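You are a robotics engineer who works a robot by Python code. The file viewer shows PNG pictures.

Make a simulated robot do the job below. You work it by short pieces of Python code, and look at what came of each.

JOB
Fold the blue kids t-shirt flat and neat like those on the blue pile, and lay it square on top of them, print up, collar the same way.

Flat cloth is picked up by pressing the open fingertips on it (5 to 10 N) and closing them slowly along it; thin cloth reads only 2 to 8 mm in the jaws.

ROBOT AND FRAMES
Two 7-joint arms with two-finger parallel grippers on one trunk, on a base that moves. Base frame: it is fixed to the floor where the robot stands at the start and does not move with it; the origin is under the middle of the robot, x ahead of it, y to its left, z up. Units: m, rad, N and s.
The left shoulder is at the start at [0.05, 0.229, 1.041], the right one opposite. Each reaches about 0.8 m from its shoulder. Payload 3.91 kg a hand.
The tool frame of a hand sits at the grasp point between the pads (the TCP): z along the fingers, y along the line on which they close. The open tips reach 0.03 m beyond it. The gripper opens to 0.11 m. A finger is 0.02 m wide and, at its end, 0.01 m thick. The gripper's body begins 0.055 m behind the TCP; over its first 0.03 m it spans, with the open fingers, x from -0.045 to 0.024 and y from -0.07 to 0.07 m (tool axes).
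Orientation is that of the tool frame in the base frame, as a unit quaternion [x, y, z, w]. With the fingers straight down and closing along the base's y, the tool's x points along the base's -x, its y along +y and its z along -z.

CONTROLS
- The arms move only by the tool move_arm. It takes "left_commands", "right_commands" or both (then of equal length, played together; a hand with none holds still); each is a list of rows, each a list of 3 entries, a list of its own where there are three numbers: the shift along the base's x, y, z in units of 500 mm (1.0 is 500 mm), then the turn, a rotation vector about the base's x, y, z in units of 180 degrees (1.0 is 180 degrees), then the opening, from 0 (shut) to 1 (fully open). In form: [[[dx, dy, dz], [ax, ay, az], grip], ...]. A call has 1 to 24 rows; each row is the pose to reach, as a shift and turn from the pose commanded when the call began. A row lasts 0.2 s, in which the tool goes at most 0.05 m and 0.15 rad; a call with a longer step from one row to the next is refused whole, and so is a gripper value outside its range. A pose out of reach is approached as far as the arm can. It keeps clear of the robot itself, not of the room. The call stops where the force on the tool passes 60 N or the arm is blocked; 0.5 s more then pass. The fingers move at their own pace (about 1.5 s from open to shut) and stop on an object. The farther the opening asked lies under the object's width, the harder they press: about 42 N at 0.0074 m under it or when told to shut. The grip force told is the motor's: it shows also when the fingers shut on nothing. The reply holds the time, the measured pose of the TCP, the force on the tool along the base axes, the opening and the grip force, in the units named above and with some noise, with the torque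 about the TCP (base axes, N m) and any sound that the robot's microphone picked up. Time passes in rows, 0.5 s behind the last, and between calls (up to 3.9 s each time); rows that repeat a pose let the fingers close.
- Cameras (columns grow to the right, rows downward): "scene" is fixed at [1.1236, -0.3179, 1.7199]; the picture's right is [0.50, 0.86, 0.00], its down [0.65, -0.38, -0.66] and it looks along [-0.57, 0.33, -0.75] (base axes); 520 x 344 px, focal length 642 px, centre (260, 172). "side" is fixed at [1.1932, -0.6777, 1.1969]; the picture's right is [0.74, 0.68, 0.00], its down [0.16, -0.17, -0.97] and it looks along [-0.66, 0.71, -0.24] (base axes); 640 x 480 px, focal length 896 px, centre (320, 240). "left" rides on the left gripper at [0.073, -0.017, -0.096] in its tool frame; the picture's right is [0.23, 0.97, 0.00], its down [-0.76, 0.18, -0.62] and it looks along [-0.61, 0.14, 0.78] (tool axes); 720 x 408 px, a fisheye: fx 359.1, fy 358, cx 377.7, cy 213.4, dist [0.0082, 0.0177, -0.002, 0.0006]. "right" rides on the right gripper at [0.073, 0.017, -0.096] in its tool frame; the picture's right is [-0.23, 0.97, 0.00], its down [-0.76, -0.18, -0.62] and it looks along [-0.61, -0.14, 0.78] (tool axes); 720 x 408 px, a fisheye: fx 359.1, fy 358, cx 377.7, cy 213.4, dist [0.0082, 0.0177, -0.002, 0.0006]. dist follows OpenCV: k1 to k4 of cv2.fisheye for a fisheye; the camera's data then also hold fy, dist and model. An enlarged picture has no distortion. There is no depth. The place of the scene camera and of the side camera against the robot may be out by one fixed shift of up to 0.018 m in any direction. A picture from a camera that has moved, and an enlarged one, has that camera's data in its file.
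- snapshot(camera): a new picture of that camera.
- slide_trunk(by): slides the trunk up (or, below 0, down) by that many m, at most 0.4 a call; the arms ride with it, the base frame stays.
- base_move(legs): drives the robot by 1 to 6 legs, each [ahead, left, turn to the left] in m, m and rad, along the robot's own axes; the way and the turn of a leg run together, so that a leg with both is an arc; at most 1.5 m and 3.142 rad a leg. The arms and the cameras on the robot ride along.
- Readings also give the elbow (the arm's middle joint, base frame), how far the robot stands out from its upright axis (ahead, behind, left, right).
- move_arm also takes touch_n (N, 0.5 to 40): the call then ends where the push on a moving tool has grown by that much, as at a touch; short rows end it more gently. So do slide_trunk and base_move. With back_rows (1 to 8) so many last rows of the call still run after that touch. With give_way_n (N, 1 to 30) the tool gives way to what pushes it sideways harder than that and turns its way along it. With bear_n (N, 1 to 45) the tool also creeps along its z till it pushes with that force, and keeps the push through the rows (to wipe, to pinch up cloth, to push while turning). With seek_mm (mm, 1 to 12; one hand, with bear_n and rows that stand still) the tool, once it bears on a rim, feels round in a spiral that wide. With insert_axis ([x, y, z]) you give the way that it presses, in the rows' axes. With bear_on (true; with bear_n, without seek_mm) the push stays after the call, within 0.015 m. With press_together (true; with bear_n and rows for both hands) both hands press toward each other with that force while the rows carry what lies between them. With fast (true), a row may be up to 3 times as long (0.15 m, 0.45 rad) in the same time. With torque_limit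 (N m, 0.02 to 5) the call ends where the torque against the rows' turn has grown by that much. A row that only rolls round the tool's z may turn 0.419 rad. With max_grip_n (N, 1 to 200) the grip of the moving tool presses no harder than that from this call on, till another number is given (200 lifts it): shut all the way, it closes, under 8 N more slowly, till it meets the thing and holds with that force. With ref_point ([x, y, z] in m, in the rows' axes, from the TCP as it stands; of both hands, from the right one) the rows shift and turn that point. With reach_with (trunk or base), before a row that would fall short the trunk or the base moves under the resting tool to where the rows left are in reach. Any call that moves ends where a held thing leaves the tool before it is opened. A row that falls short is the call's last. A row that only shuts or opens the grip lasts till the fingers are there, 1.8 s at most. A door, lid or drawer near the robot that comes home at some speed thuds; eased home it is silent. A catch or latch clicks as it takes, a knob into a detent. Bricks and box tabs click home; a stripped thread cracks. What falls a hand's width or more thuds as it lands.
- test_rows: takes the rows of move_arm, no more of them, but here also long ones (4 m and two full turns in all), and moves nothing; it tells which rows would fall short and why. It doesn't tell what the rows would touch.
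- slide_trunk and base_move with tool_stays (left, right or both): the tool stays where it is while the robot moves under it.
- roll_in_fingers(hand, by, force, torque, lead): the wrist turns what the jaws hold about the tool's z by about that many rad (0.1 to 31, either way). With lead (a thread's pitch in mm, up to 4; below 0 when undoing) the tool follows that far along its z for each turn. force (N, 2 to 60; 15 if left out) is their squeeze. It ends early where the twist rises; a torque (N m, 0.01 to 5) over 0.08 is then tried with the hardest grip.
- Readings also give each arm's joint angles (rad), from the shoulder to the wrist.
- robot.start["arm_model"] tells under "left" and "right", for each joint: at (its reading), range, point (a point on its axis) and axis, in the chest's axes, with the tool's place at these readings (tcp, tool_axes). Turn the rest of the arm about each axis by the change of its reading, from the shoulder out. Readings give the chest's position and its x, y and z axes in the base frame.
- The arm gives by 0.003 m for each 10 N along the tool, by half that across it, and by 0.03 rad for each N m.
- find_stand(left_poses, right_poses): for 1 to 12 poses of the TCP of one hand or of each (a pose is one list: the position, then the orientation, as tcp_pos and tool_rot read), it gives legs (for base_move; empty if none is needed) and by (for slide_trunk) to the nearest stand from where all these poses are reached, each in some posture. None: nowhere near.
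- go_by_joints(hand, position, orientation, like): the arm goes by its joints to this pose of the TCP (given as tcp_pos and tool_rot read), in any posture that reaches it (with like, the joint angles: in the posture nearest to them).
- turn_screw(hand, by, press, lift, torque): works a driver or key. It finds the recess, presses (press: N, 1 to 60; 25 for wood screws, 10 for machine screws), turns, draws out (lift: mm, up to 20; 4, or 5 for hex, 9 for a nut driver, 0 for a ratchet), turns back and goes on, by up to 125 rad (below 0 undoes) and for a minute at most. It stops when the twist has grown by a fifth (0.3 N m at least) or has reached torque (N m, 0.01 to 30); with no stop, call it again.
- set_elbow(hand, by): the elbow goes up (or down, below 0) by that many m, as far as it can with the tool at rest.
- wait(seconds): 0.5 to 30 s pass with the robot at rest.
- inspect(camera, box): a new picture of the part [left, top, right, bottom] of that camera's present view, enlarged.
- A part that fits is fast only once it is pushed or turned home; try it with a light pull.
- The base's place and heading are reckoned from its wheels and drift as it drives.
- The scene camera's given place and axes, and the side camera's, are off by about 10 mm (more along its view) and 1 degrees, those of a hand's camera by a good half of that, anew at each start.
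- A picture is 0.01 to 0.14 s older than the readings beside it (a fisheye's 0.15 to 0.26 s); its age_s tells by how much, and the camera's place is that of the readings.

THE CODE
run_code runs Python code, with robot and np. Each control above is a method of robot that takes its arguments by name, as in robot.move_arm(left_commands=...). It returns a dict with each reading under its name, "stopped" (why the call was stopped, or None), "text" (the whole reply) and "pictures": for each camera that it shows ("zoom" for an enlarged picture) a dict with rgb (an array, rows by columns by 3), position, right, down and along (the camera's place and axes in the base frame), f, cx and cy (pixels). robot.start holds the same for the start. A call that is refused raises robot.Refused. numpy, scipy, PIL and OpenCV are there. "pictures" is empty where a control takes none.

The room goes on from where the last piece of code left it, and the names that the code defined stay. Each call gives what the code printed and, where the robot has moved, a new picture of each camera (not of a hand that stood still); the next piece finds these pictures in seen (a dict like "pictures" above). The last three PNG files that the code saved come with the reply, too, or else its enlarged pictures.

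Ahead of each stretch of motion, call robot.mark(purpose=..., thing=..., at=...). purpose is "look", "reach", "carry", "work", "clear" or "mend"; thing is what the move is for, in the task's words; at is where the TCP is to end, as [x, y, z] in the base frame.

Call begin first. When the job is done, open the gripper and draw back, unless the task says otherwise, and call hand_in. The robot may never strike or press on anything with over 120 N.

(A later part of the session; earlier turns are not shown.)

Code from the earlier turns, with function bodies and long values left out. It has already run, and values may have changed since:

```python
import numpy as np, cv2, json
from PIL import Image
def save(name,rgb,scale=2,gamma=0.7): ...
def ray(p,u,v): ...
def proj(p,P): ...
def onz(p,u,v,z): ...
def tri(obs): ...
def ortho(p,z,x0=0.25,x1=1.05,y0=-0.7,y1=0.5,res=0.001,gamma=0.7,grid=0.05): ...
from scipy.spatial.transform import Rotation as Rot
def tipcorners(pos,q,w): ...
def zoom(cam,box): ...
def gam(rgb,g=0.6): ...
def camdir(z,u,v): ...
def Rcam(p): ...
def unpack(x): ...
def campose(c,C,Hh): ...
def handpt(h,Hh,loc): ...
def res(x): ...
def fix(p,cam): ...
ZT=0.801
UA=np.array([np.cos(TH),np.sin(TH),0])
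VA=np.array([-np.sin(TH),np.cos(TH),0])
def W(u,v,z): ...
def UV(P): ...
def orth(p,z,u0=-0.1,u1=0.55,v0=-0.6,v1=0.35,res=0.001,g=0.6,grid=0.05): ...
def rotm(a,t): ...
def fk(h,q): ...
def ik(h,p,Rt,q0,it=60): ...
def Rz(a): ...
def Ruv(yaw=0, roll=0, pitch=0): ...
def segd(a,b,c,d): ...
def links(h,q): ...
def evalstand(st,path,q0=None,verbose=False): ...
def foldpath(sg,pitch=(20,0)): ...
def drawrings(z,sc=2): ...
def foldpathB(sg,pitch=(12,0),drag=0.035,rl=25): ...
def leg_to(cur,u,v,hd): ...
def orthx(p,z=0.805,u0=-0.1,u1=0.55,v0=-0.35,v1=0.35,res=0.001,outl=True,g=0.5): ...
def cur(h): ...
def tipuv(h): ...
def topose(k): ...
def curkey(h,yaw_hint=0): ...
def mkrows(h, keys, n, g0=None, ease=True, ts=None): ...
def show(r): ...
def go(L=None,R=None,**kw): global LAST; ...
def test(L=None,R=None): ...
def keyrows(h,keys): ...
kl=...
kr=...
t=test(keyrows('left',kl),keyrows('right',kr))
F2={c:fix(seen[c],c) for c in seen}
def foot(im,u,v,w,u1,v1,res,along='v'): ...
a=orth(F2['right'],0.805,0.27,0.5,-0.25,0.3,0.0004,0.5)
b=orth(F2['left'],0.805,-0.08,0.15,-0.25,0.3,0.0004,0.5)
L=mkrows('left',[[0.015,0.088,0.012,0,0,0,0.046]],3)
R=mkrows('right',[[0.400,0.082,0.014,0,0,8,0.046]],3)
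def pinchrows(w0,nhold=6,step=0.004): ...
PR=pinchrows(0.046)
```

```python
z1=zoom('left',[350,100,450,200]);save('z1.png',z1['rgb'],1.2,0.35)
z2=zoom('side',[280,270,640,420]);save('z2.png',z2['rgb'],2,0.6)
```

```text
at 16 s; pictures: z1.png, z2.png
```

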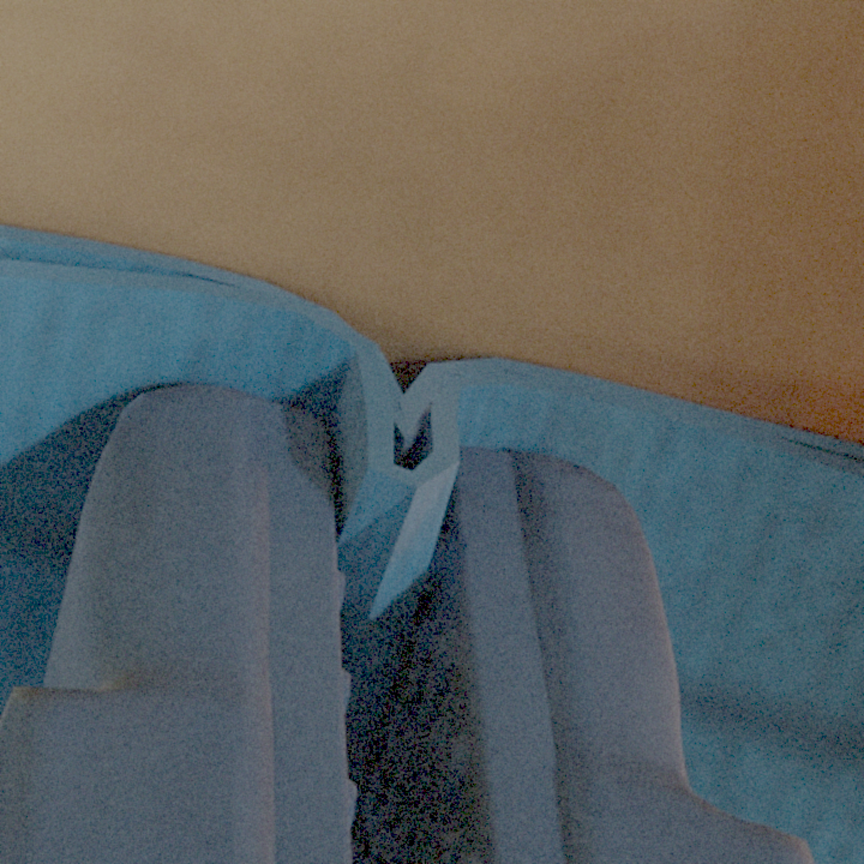

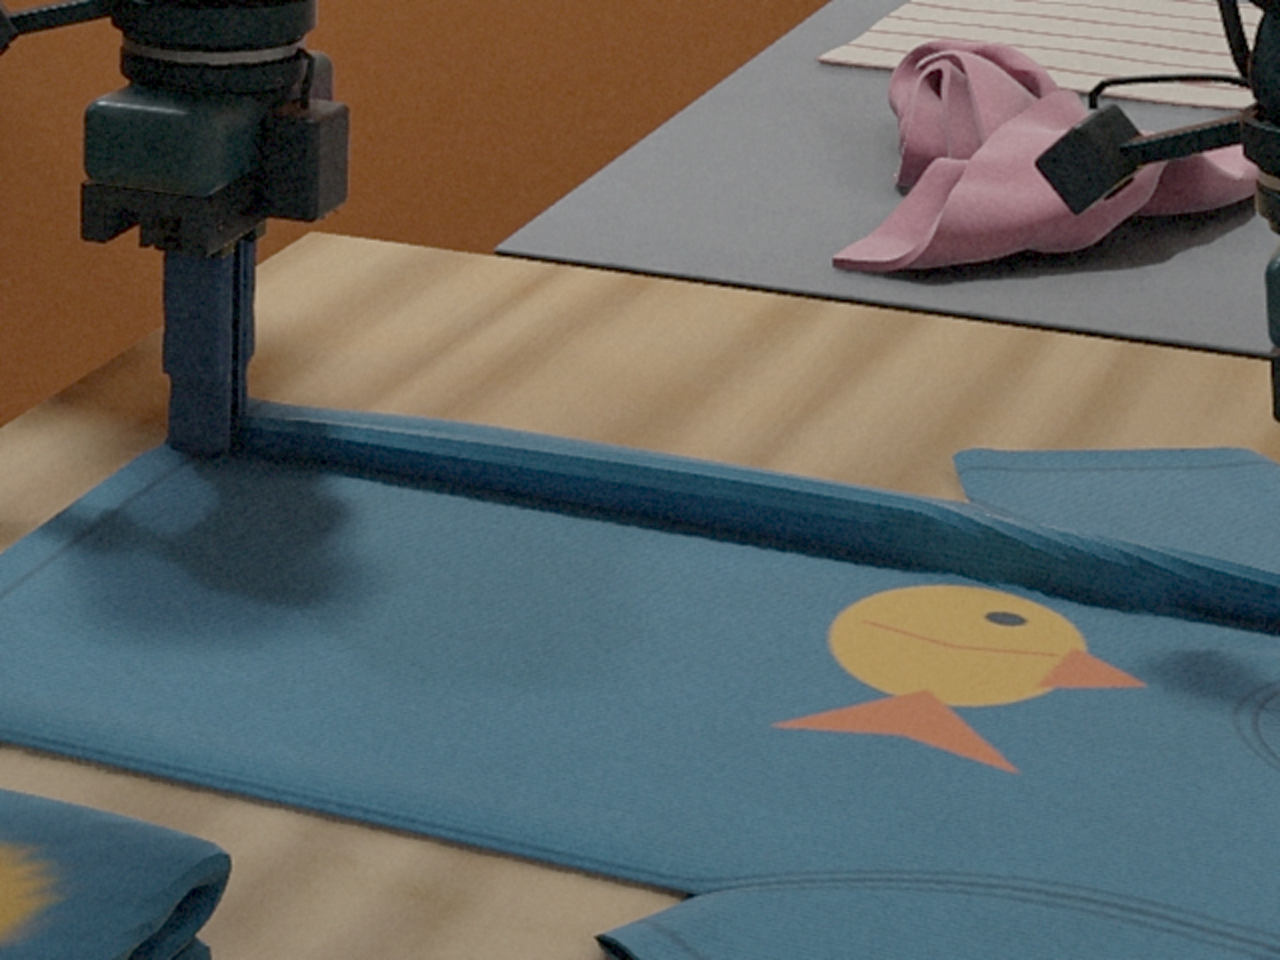

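```python
kl=[[0.015,0.074,0.04,0,6,0,0],[0.015,0.028,0.105,0,18,0,0],[0.015,-0.048,0.168,0,30,0,0]]
kr=[[0.4015,0.069,0.041,0,3,8,0],[0.4015,0.023,0.106,0,8,8,0],[0.4015,-0.053,0.169,0,14,8,0]]
ts=[0.2,0.56,1]
L=mkrows('left',kl,14,ts=ts);R=mkrows('right',kr,14,ts=ts)
t=test(L,R)
if 'every row is in reach' in t:
    robot.mark(purpose='work',thing='fold the left side of the t-shirt under',at=topose(kl[-1])[0].tolist())
    r=go(L,R)
```

```text
every row is in reach
stopped None clock 19.0
left [ 0.0152 -0.0482  0.165   0.1285 30.2254  0.2392] F [0.5, 0.1, 0.3] w 0.004 g 6.8 q [1.997, -0.026, -1.534, 1.791, 2.218, -1.023, 1.103]
right [ 0.4022 -0.0544  0.1642  0.0569 14.2764  8.1457] F [-0.8, 0.2, -0.3] w 0.004 g 42.2 q [2.201, 0.812, -2.171, 1.285, -1.398, 1.71, -2.196]
chest [0.263, -0.0779, 1.04] [0.2626, -0.0789, 0.918]
["left joints allow a turn about the tool's z of: [4.189, -2.269]", "right joints allow a turn about the tool's z of: [5.236, -0.698]"]
at 19 s; pictures: scene, right, left, side
```

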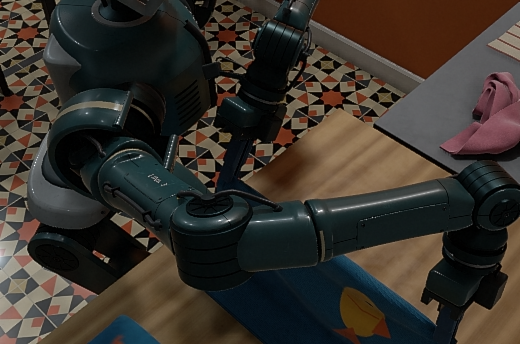

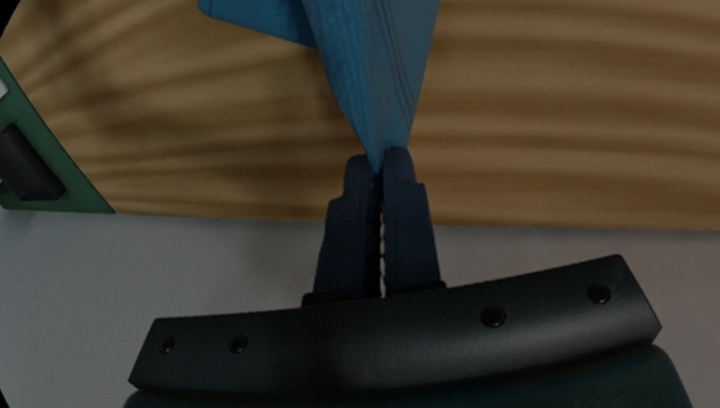

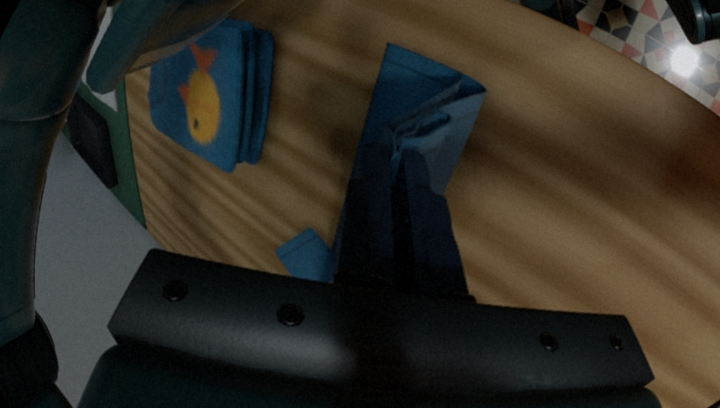

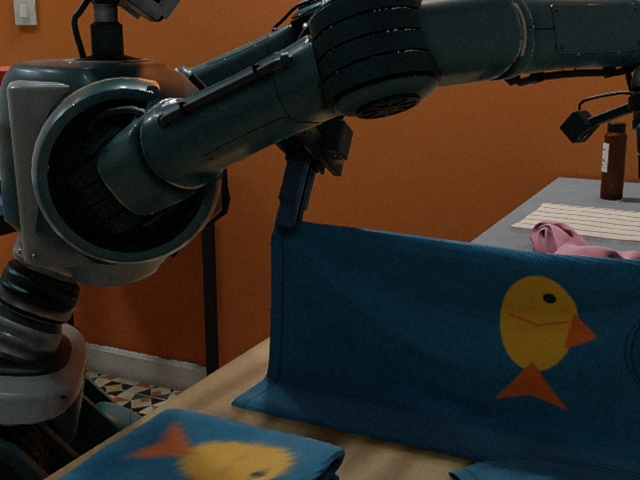

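```python
z1=fix(zoom('left',[340,30,500,190]),'left');save('z1.png',z1['rgb'],1.5,0.4)
z2=fix(zoom('right',[180,0,480,60]),'right');save('z2.png',z2['rgb'],1.5,0.5)
def xsec(p,u,v0=-0.25,v1=0.15,h0=-0.03,h1=0.22,res=0.0004,g=0.4):
    vs=np.arange(v1,v0,-res);hs=np.arange(h1,h0,-res);Hh_,V=np.meshgrid(hs,vs,indexing='ij')
    uv=proj(p,W(np.full_like(V,u),V,ZT+Hh_)).astype(np.float32)
    im=gam(cv2.remap(p['rgb'],uv[...,0],uv[...,1],cv2.INTER_CUBIC),g);ov=im.copy()
    for x in np.arange(0,h1,0.05): r_=int((h1-x)/res);cv2.line(ov,(0,r_),(im.shape[1],r_),(255,255,255),1);cv2.putText(im,'%.2f'%x,(2,r_-2),0,0.4,(255,255,0),1)
    for y in np.arange(np.ceil(v0/0.05)*0.05,v1,0.05): c=int((v1-y)/res);cv2.line(ov,(c,0),(c,im.shape[0]),(255,255,255),1);cv2.putText(im,'%.2f'%y,(c+2,12),0,0.4,(255,255,0),1)
    return cv2.addWeighted(im,0.75,ov,0.25,0)
Image.fromarray(np.vstack([xsec(z1,0.0),xsec(fix(seen['side'],'side'),0.0,g=0.6)])).save('x.png')
```

```text
at 20 s; pictures: z1.png, z2.png, x.png
```

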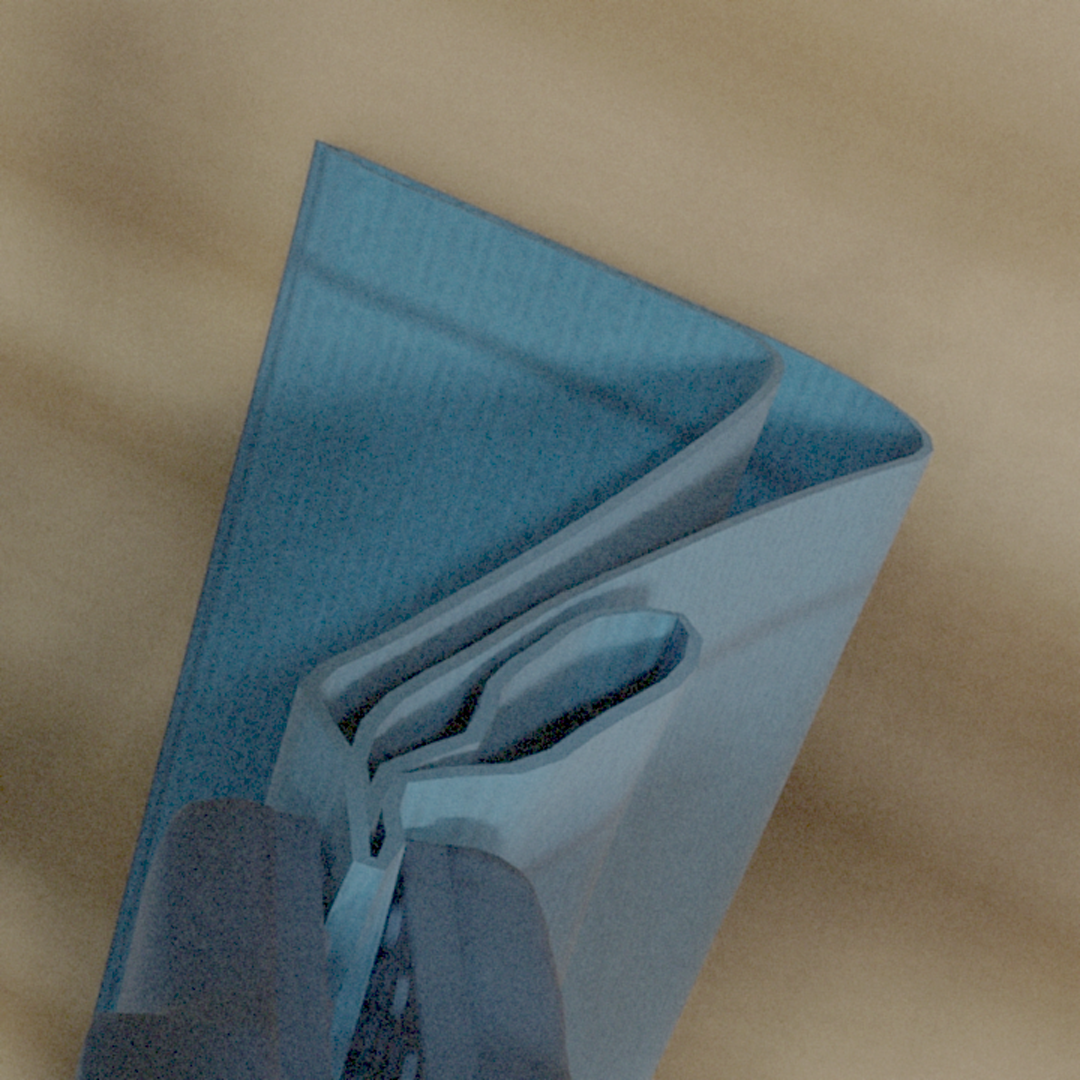

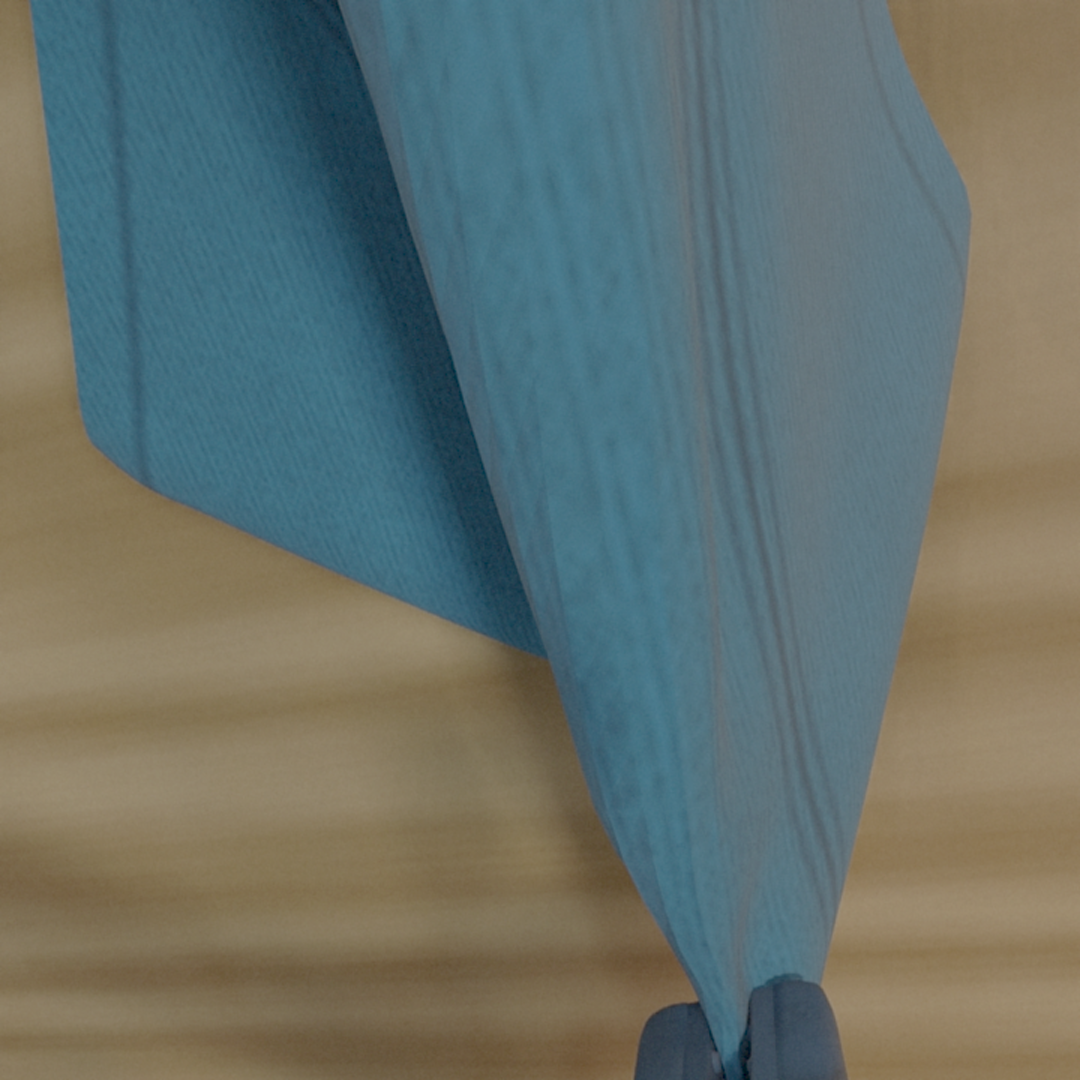

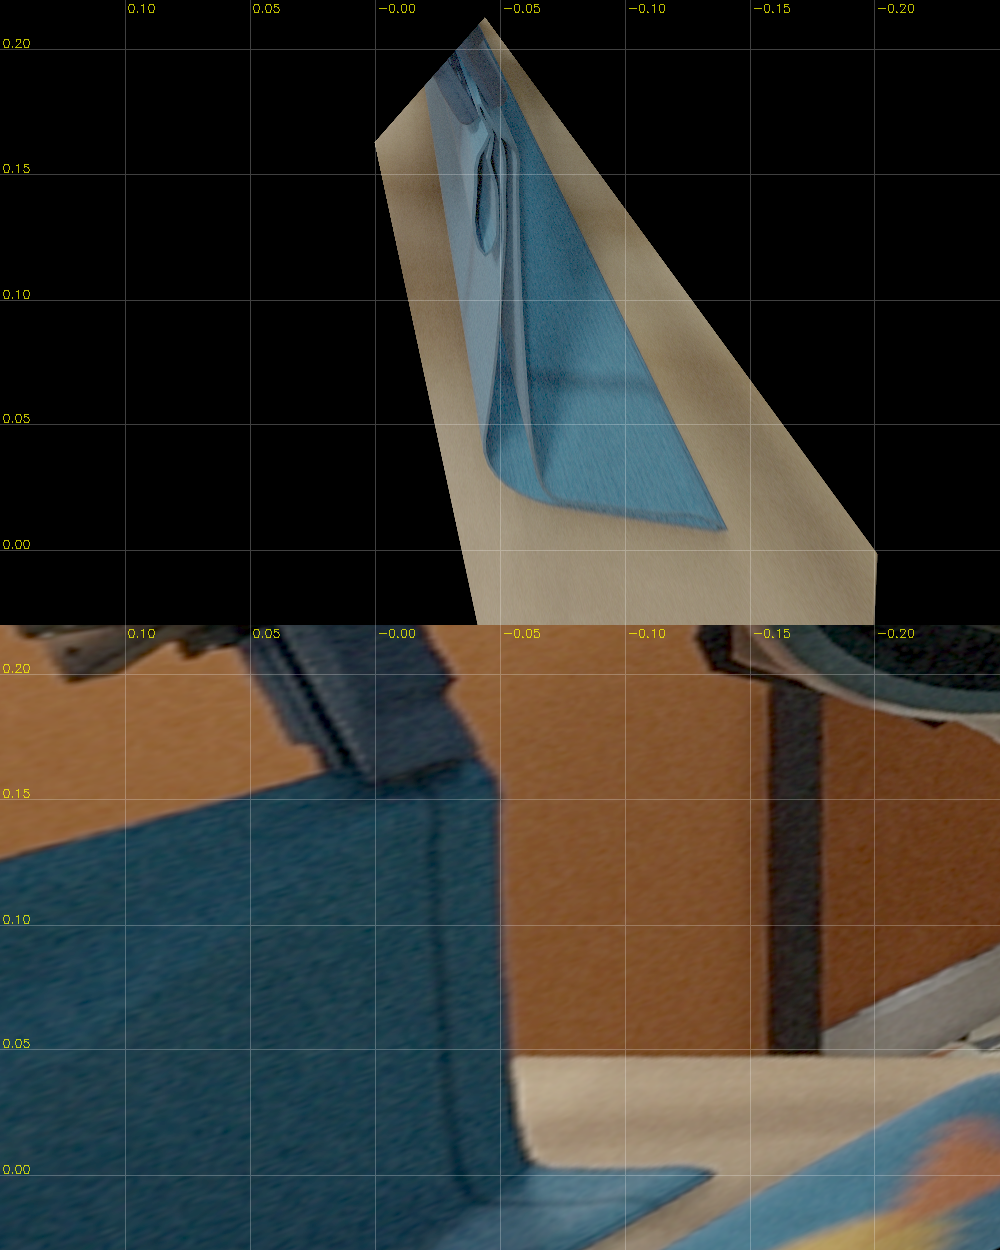

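```python
def onu(p,x,y,u):
    o,d=ray(p,x,y);a=UV(o);t=(u-a[0])/(d@UA);return UV(o+t*d)-[0,0,ZT]
def onv(p,x,y,v):
    o,d=ray(p,x,y);a=UV(o);t=(v-a[1])/(d@VA);return UV(o+t*d)-[0,0,ZT]
for u in (0.325,0.335,0.345): print('tip',onu(z2,970/1.5,210/1.5,u))
sd=fix(seen['side'],'side')
for x,y in ((305,222),(400,233),(480,244),(560,253),(638,261)): print(onv(sd,x,y,-0.04))
print('eye',onv(sd,549,297,-0.045),'RH',UV(onz(sd,232,404,0.804)))
z3=fix(zoom('right',[330,0,520,20]),'right');save('z2.png',z3['rgb'],1.2,0.5)
```

```text
tip [ 0.325  -0.0228  0.1017]
tip [ 0.335  -0.0299  0.0061]
tip [ 0.345  -0.0371 -0.0895]
[ 0.0367 -0.04    0.1762]
[ 0.144  -0.04    0.1761]
[ 0.2267 -0.04    0.1743]
[ 0.3028 -0.04    0.1746]
[ 0.3716 -0.04    0.1755]
eye [ 0.2965 -0.045   0.1324] RH [ 0.0042 -0.1403  0.804 ]
at 20 s; pictures: z2.png
```

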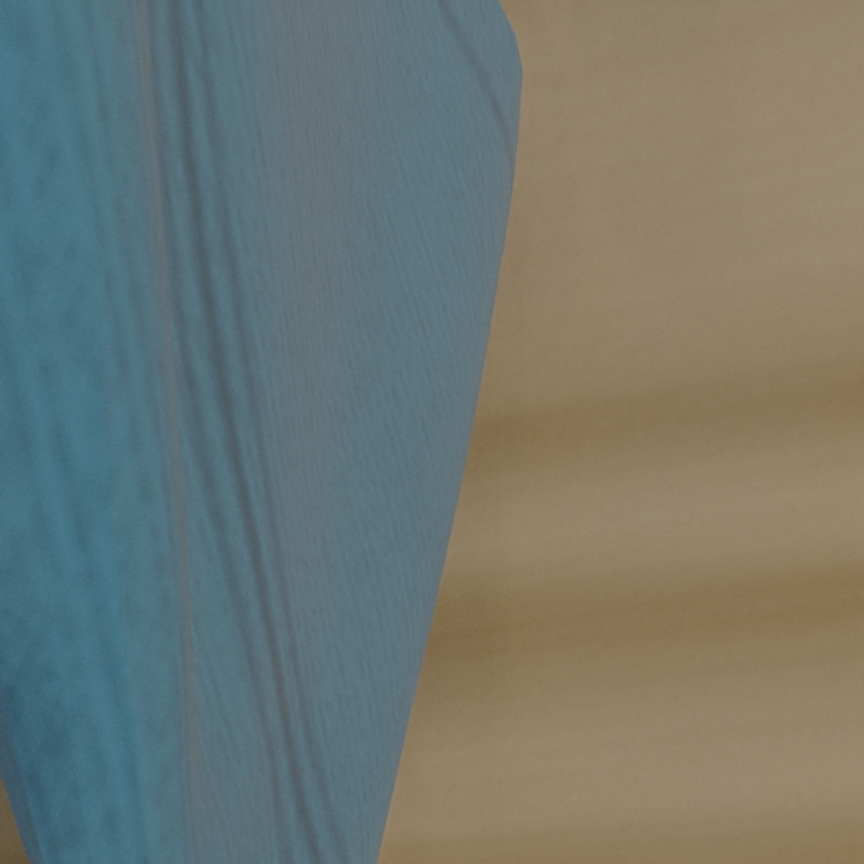

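```python
pth=[(-0.012,0.152),(0.032,0.115),(0.076,0.064),(0.115,0.028),(0.140,0.012)]
kl=[[0.015,v,h,0,rl,0,0] for (v,h),rl in zip(pth,(31,33,35,36,38))]
kr=[[0.402,v-0.006,h,0,rl,8,0] for (v,h),rl in zip(pth,(16,19,22,23,24))]
ts=[0.16,0.39,0.67,0.88,1]
L=mkrows('left',kl,20,ts=ts);R=mkrows('right',kr,20,ts=ts)
t=test(L,R)
if 'every row is in reach' in t:
    robot.mark(purpose='work',thing='fold the left side of the t-shirt under',at=topose(kl[-1])[0].tolist())
    r=go(L,R)
    z1=fix(zoom('left',[250,40,500,220]),'left');save('z1.png',z1['rgb'],1.5,0.4)
    z2=fix(zoom('right',[150,0,520,260]),'right');save('z2.png',z2['rgb'],1.5,0.5)
```

```text
every row is in reach
stopped None clock 24.3
left [ 0.0146  0.1401  0.0112 -0.022  37.5414 -0.227 ] F [0.3, -0.2, 0.3] w 0.004 g 6.7 q [1.576, 0.503, -1.752, 1.883, 2.086, -1.002, 0.529]
right [ 0.4003  0.1336  0.0121 -0.0495 23.9354  8.1876] F [-0.5, -0.3, 0.2] w 0.004 g 42.2 q [1.531, -0.073, -2.182, 0.026, -1.37, 1.682, -2.449]
chest [0.2628, -0.078, 1.0409] [0.2626, -0.079, 0.918]
["left joints allow a turn about the tool's z of: [3.665, -2.967]", "right joints allow a turn about the tool's z of: [5.411, 0.0]"]
at 24 s; pictures: scene, right, left, side, z1.png, z2.png
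```

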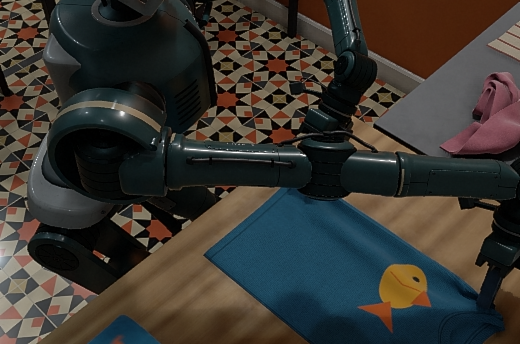

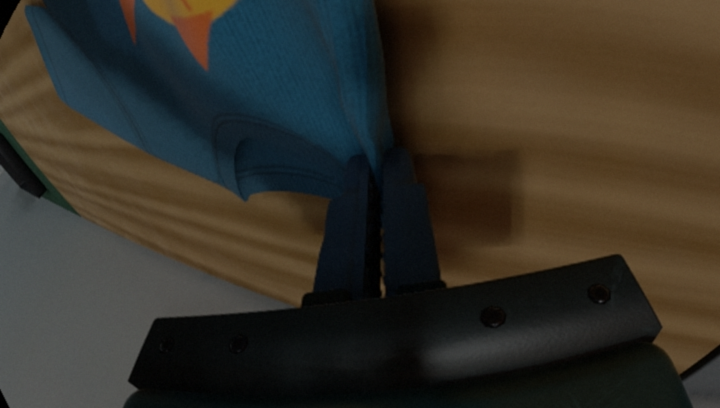

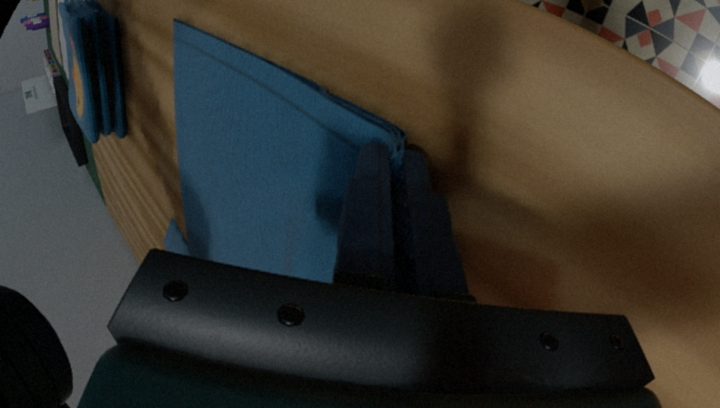

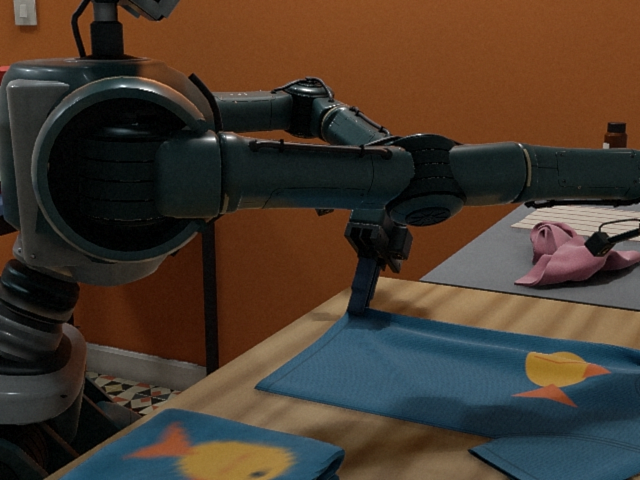

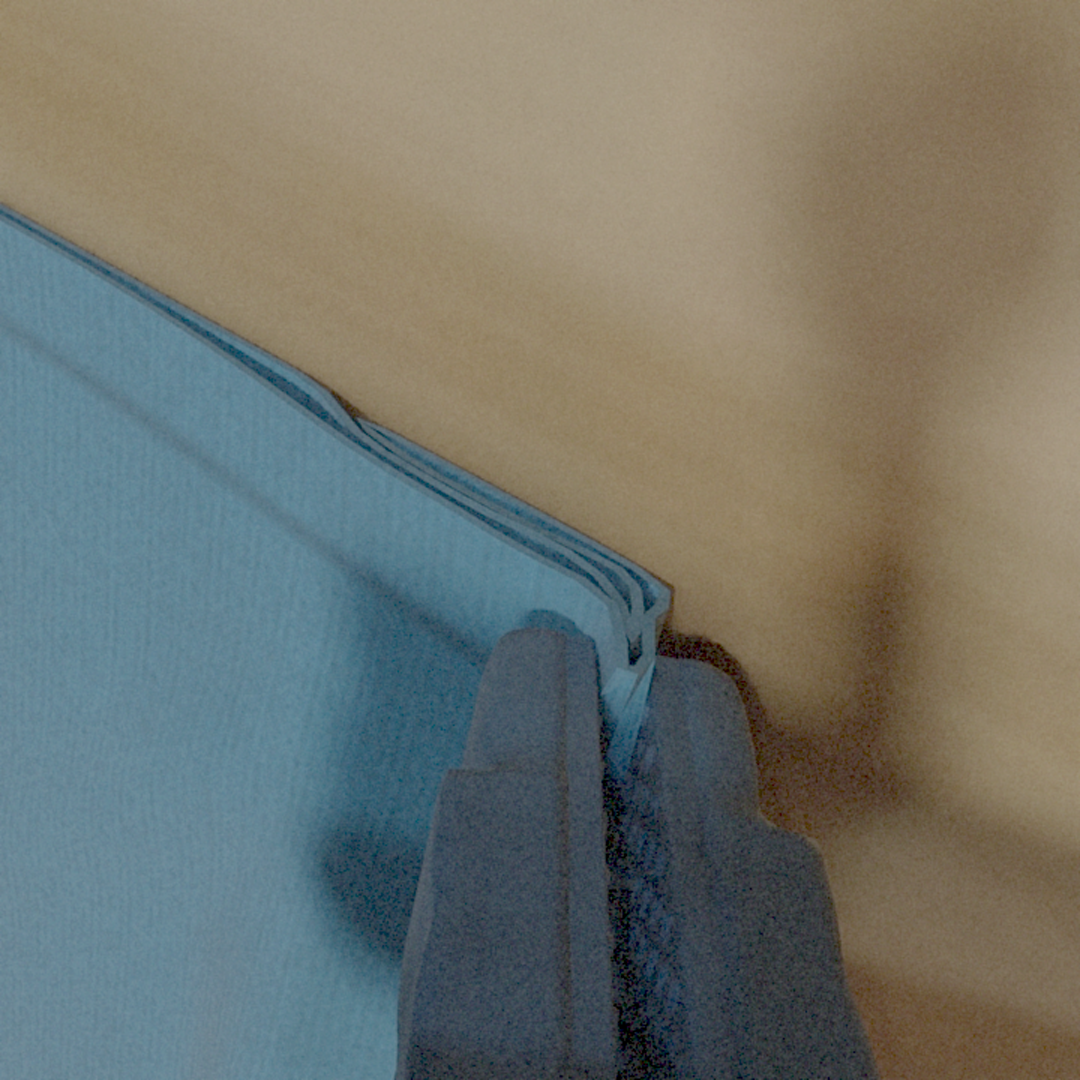

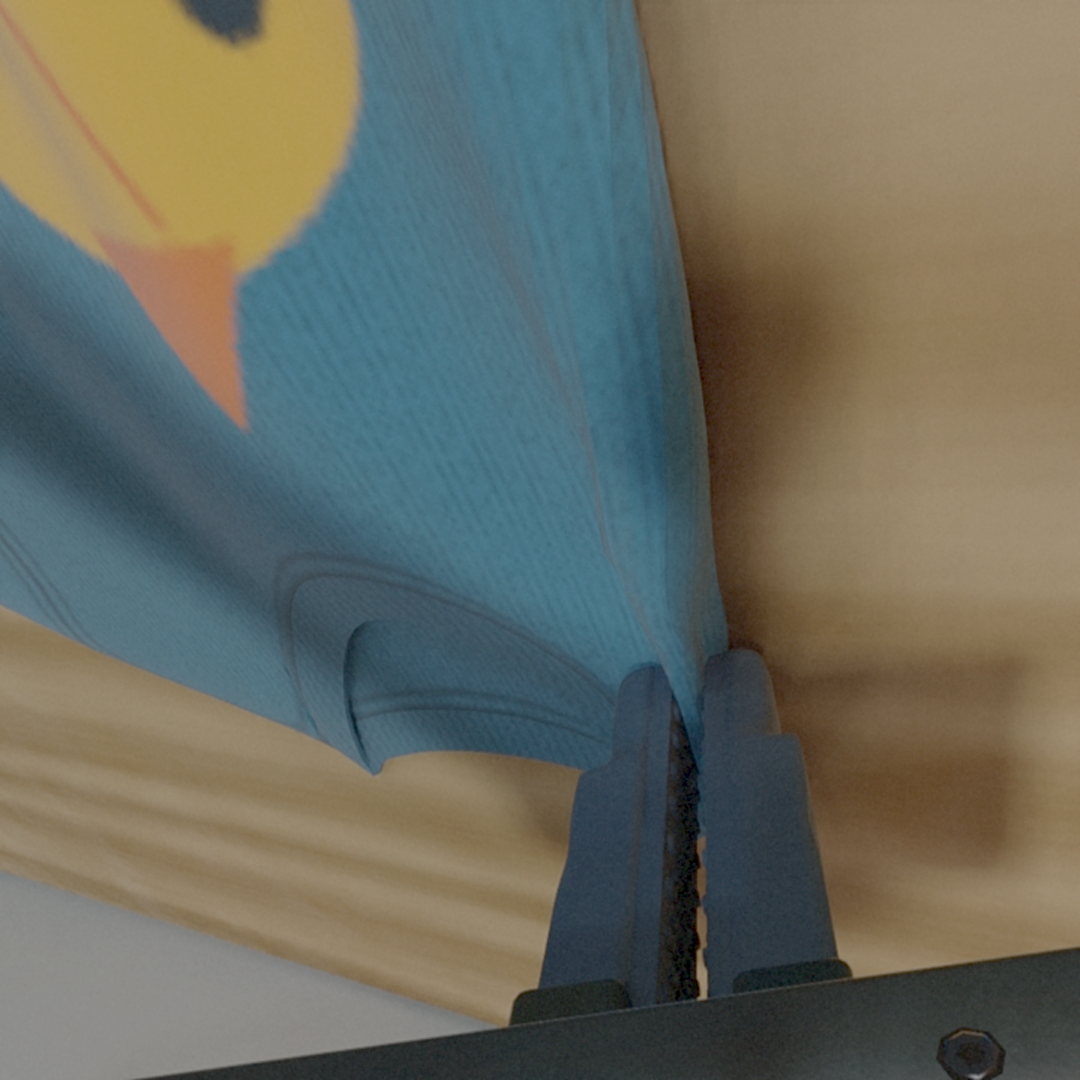

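```python
z1=fix(zoom('side',[440,290,640,460]),'side');save('z1.png',z1['rgb'],2,0.6)
z2=fix(zoom('scene',[330,220,520,344]),'scene');save('z2.png',z2['rgb'],2.5,0.6)
F3={c:fix(seen[c],c) for c in seen}
for nm,o in (('eye',[(F3['scene'],409,278),(F3['side'],563,358)]),('fin',[(F3['scene'],430,308),(F3['side'],610,372)]),('tail1',[(F3['scene'],358,306),(F3['side'],513,395)]),('tail2',[(F3['scene'],389,333),(F3['side'],577,409)])):
    X,e=tri(o);print(nm,UV(X)-[0,0,ZT],e)
Image.fromarray(np.hstack([orthx(F3['scene'],outl=False),orthx(F3['right'],outl=False)])).save('o1.png')
```

```text
eye [0.2865 0.0974 0.019 ] [0.0004, 0.0004]
fin [0.3415 0.0728 0.0216] [0.0005, 0.0005]
tail1 [0.2547 0.0069 0.0046] [0.0007, 0.0007]
tail2 [0.3197 0.0026 0.0046] [0.0021, 0.0021]
at 24 s; pictures: z1.png, z2.png, o1.png
```

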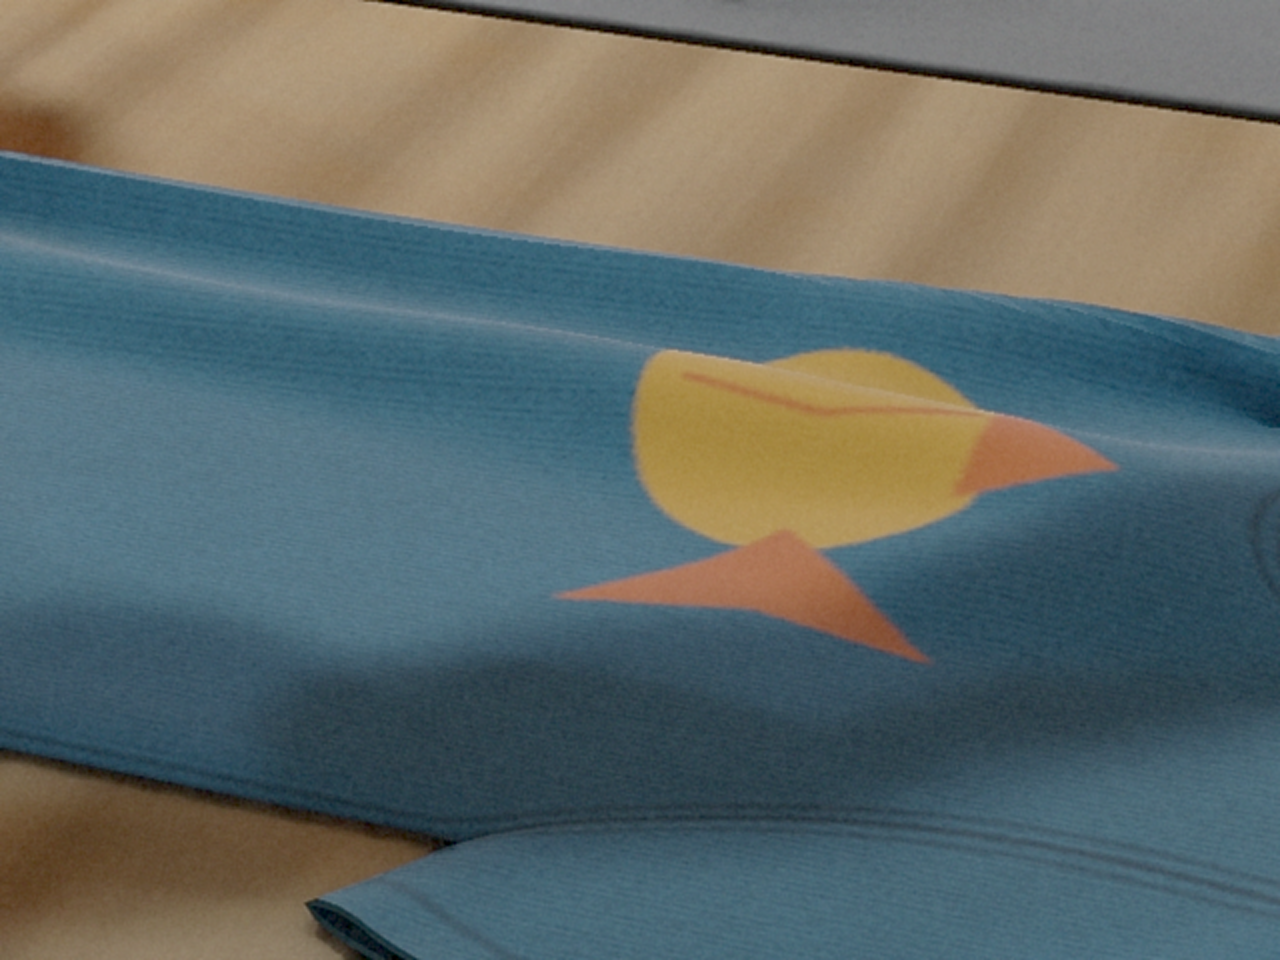

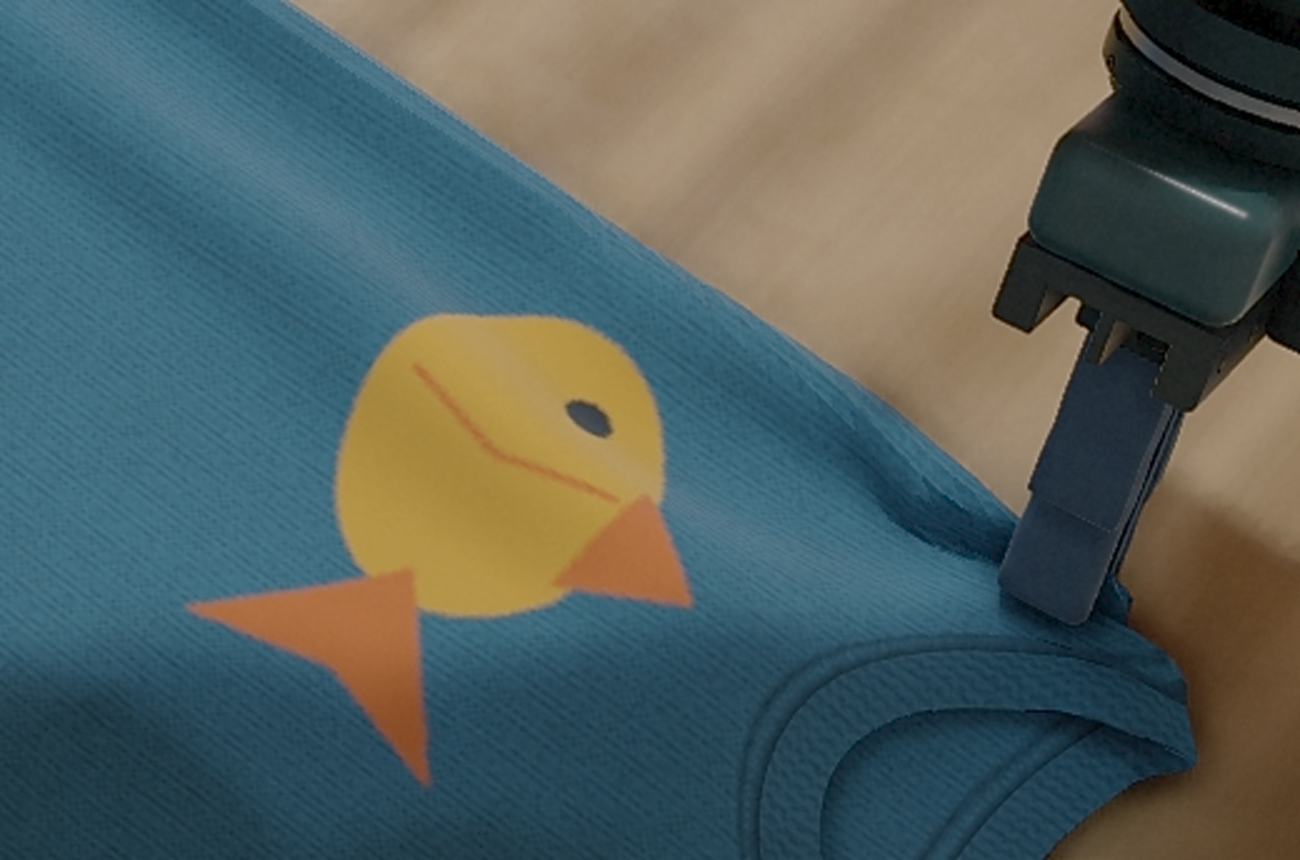

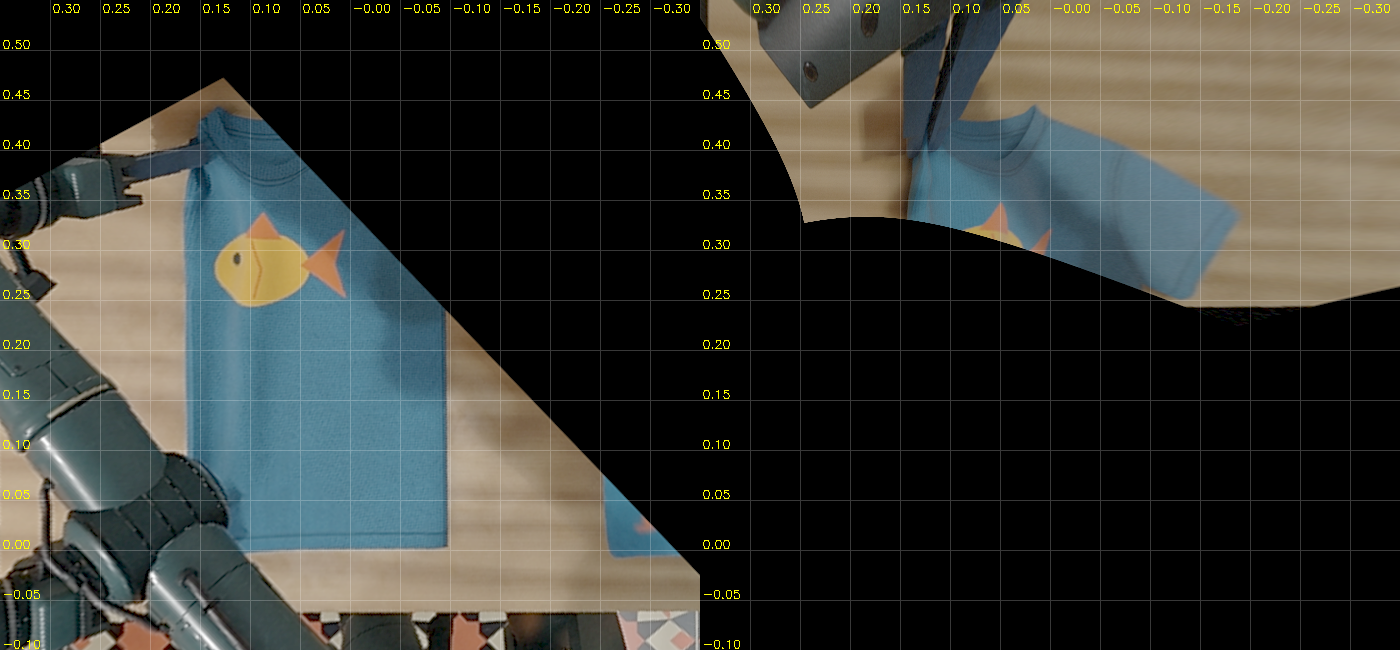

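```python
pth=[(0.17,0.08),(0.24,0.22),(0.335,0.362)]
kl=[[0.015,v,h,0,rl,0,0] for (v,h),rl in zip(pth,(28,15,5))]
kr=[[0.401,v-0.006,h,0,rl,8,0] for (v,h),rl in zip(pth,(2,-32,-62))]
ts=[0.2,0.58,1]
L=mkrows('left',kl,22,ts=ts);R=mkrows('right',kr,22,ts=ts)
t=test(L,R)
pth2=[(0.27,0.325),(0.19,0.265),(0.11,0.19),(0.06,0.14)]
kl2=[[0.015,v,h,0,rl,0,0] for (v,h),rl in zip(pth2,(3,0,0,0))]
kr2=[[0.401,v-0.006,h,0,rl,8,0] for (v,h),rl in zip(pth2,(-55,-46,-38,-34))]
t=test(keyrows('left',kl+kl2),keyrows('right',kr+kr2))
```

```text
every row is in reach
every row is in reach
at 24 s; pictures: scene, side
```

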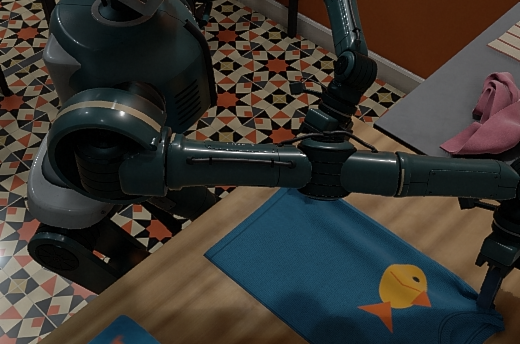

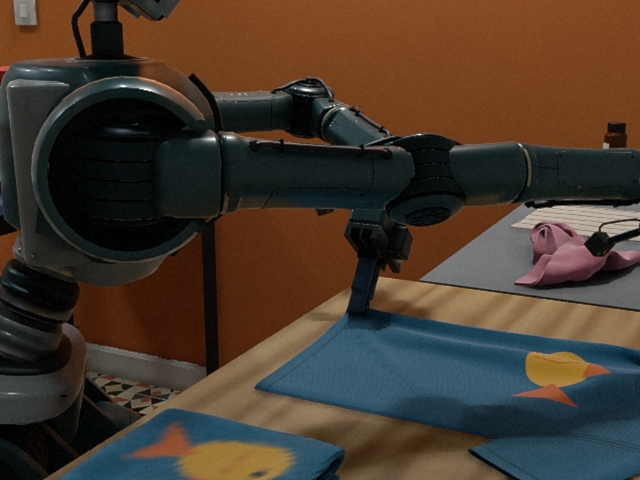

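```python
robot.mark(purpose='mend',thing='t-shirt: lift it to free the curled sleeve and turn it over',at=topose(kl[-1])[0].tolist())
r=go(L,R)
z1=fix(zoom('left',[300,20,500,200]),'left');save('z1.png',z1['rgb'],1.2,0.4)
z2=fix(zoom('scene',[300,60,520,300]),'scene');save('z2.png',z2['rgb'],2.5,0.6)
```

```text
stopped None clock 29.3
left [ 0.0148  0.3345  0.3628  0.1172  5.4313 -0.0632] F [0.4, 0.0, -0.2] w 0.004 g 6.2 q [2.339, 0.387, -1.691, 1.134, 2.271, -1.993, 0.246]
right [  0.4027   0.3291   0.362   -0.2041 -62.0023   7.7605] F [-0.2, 0.0, 0.1] w 0.004 g 41.7 q [1.937, 0.255, -1.506, 0.452, -0.967, 1.028, -2.257]
chest [0.2629, -0.0779, 1.041] [0.2626, -0.079, 0.918]
["left joints allow a turn about the tool's z of: [3.142, -3.142]", "right joints allow a turn about the tool's z of: [5.411, -0.698]"]
at 30 s; pictures: scene, right, left, side, z1.png, z2.png
```

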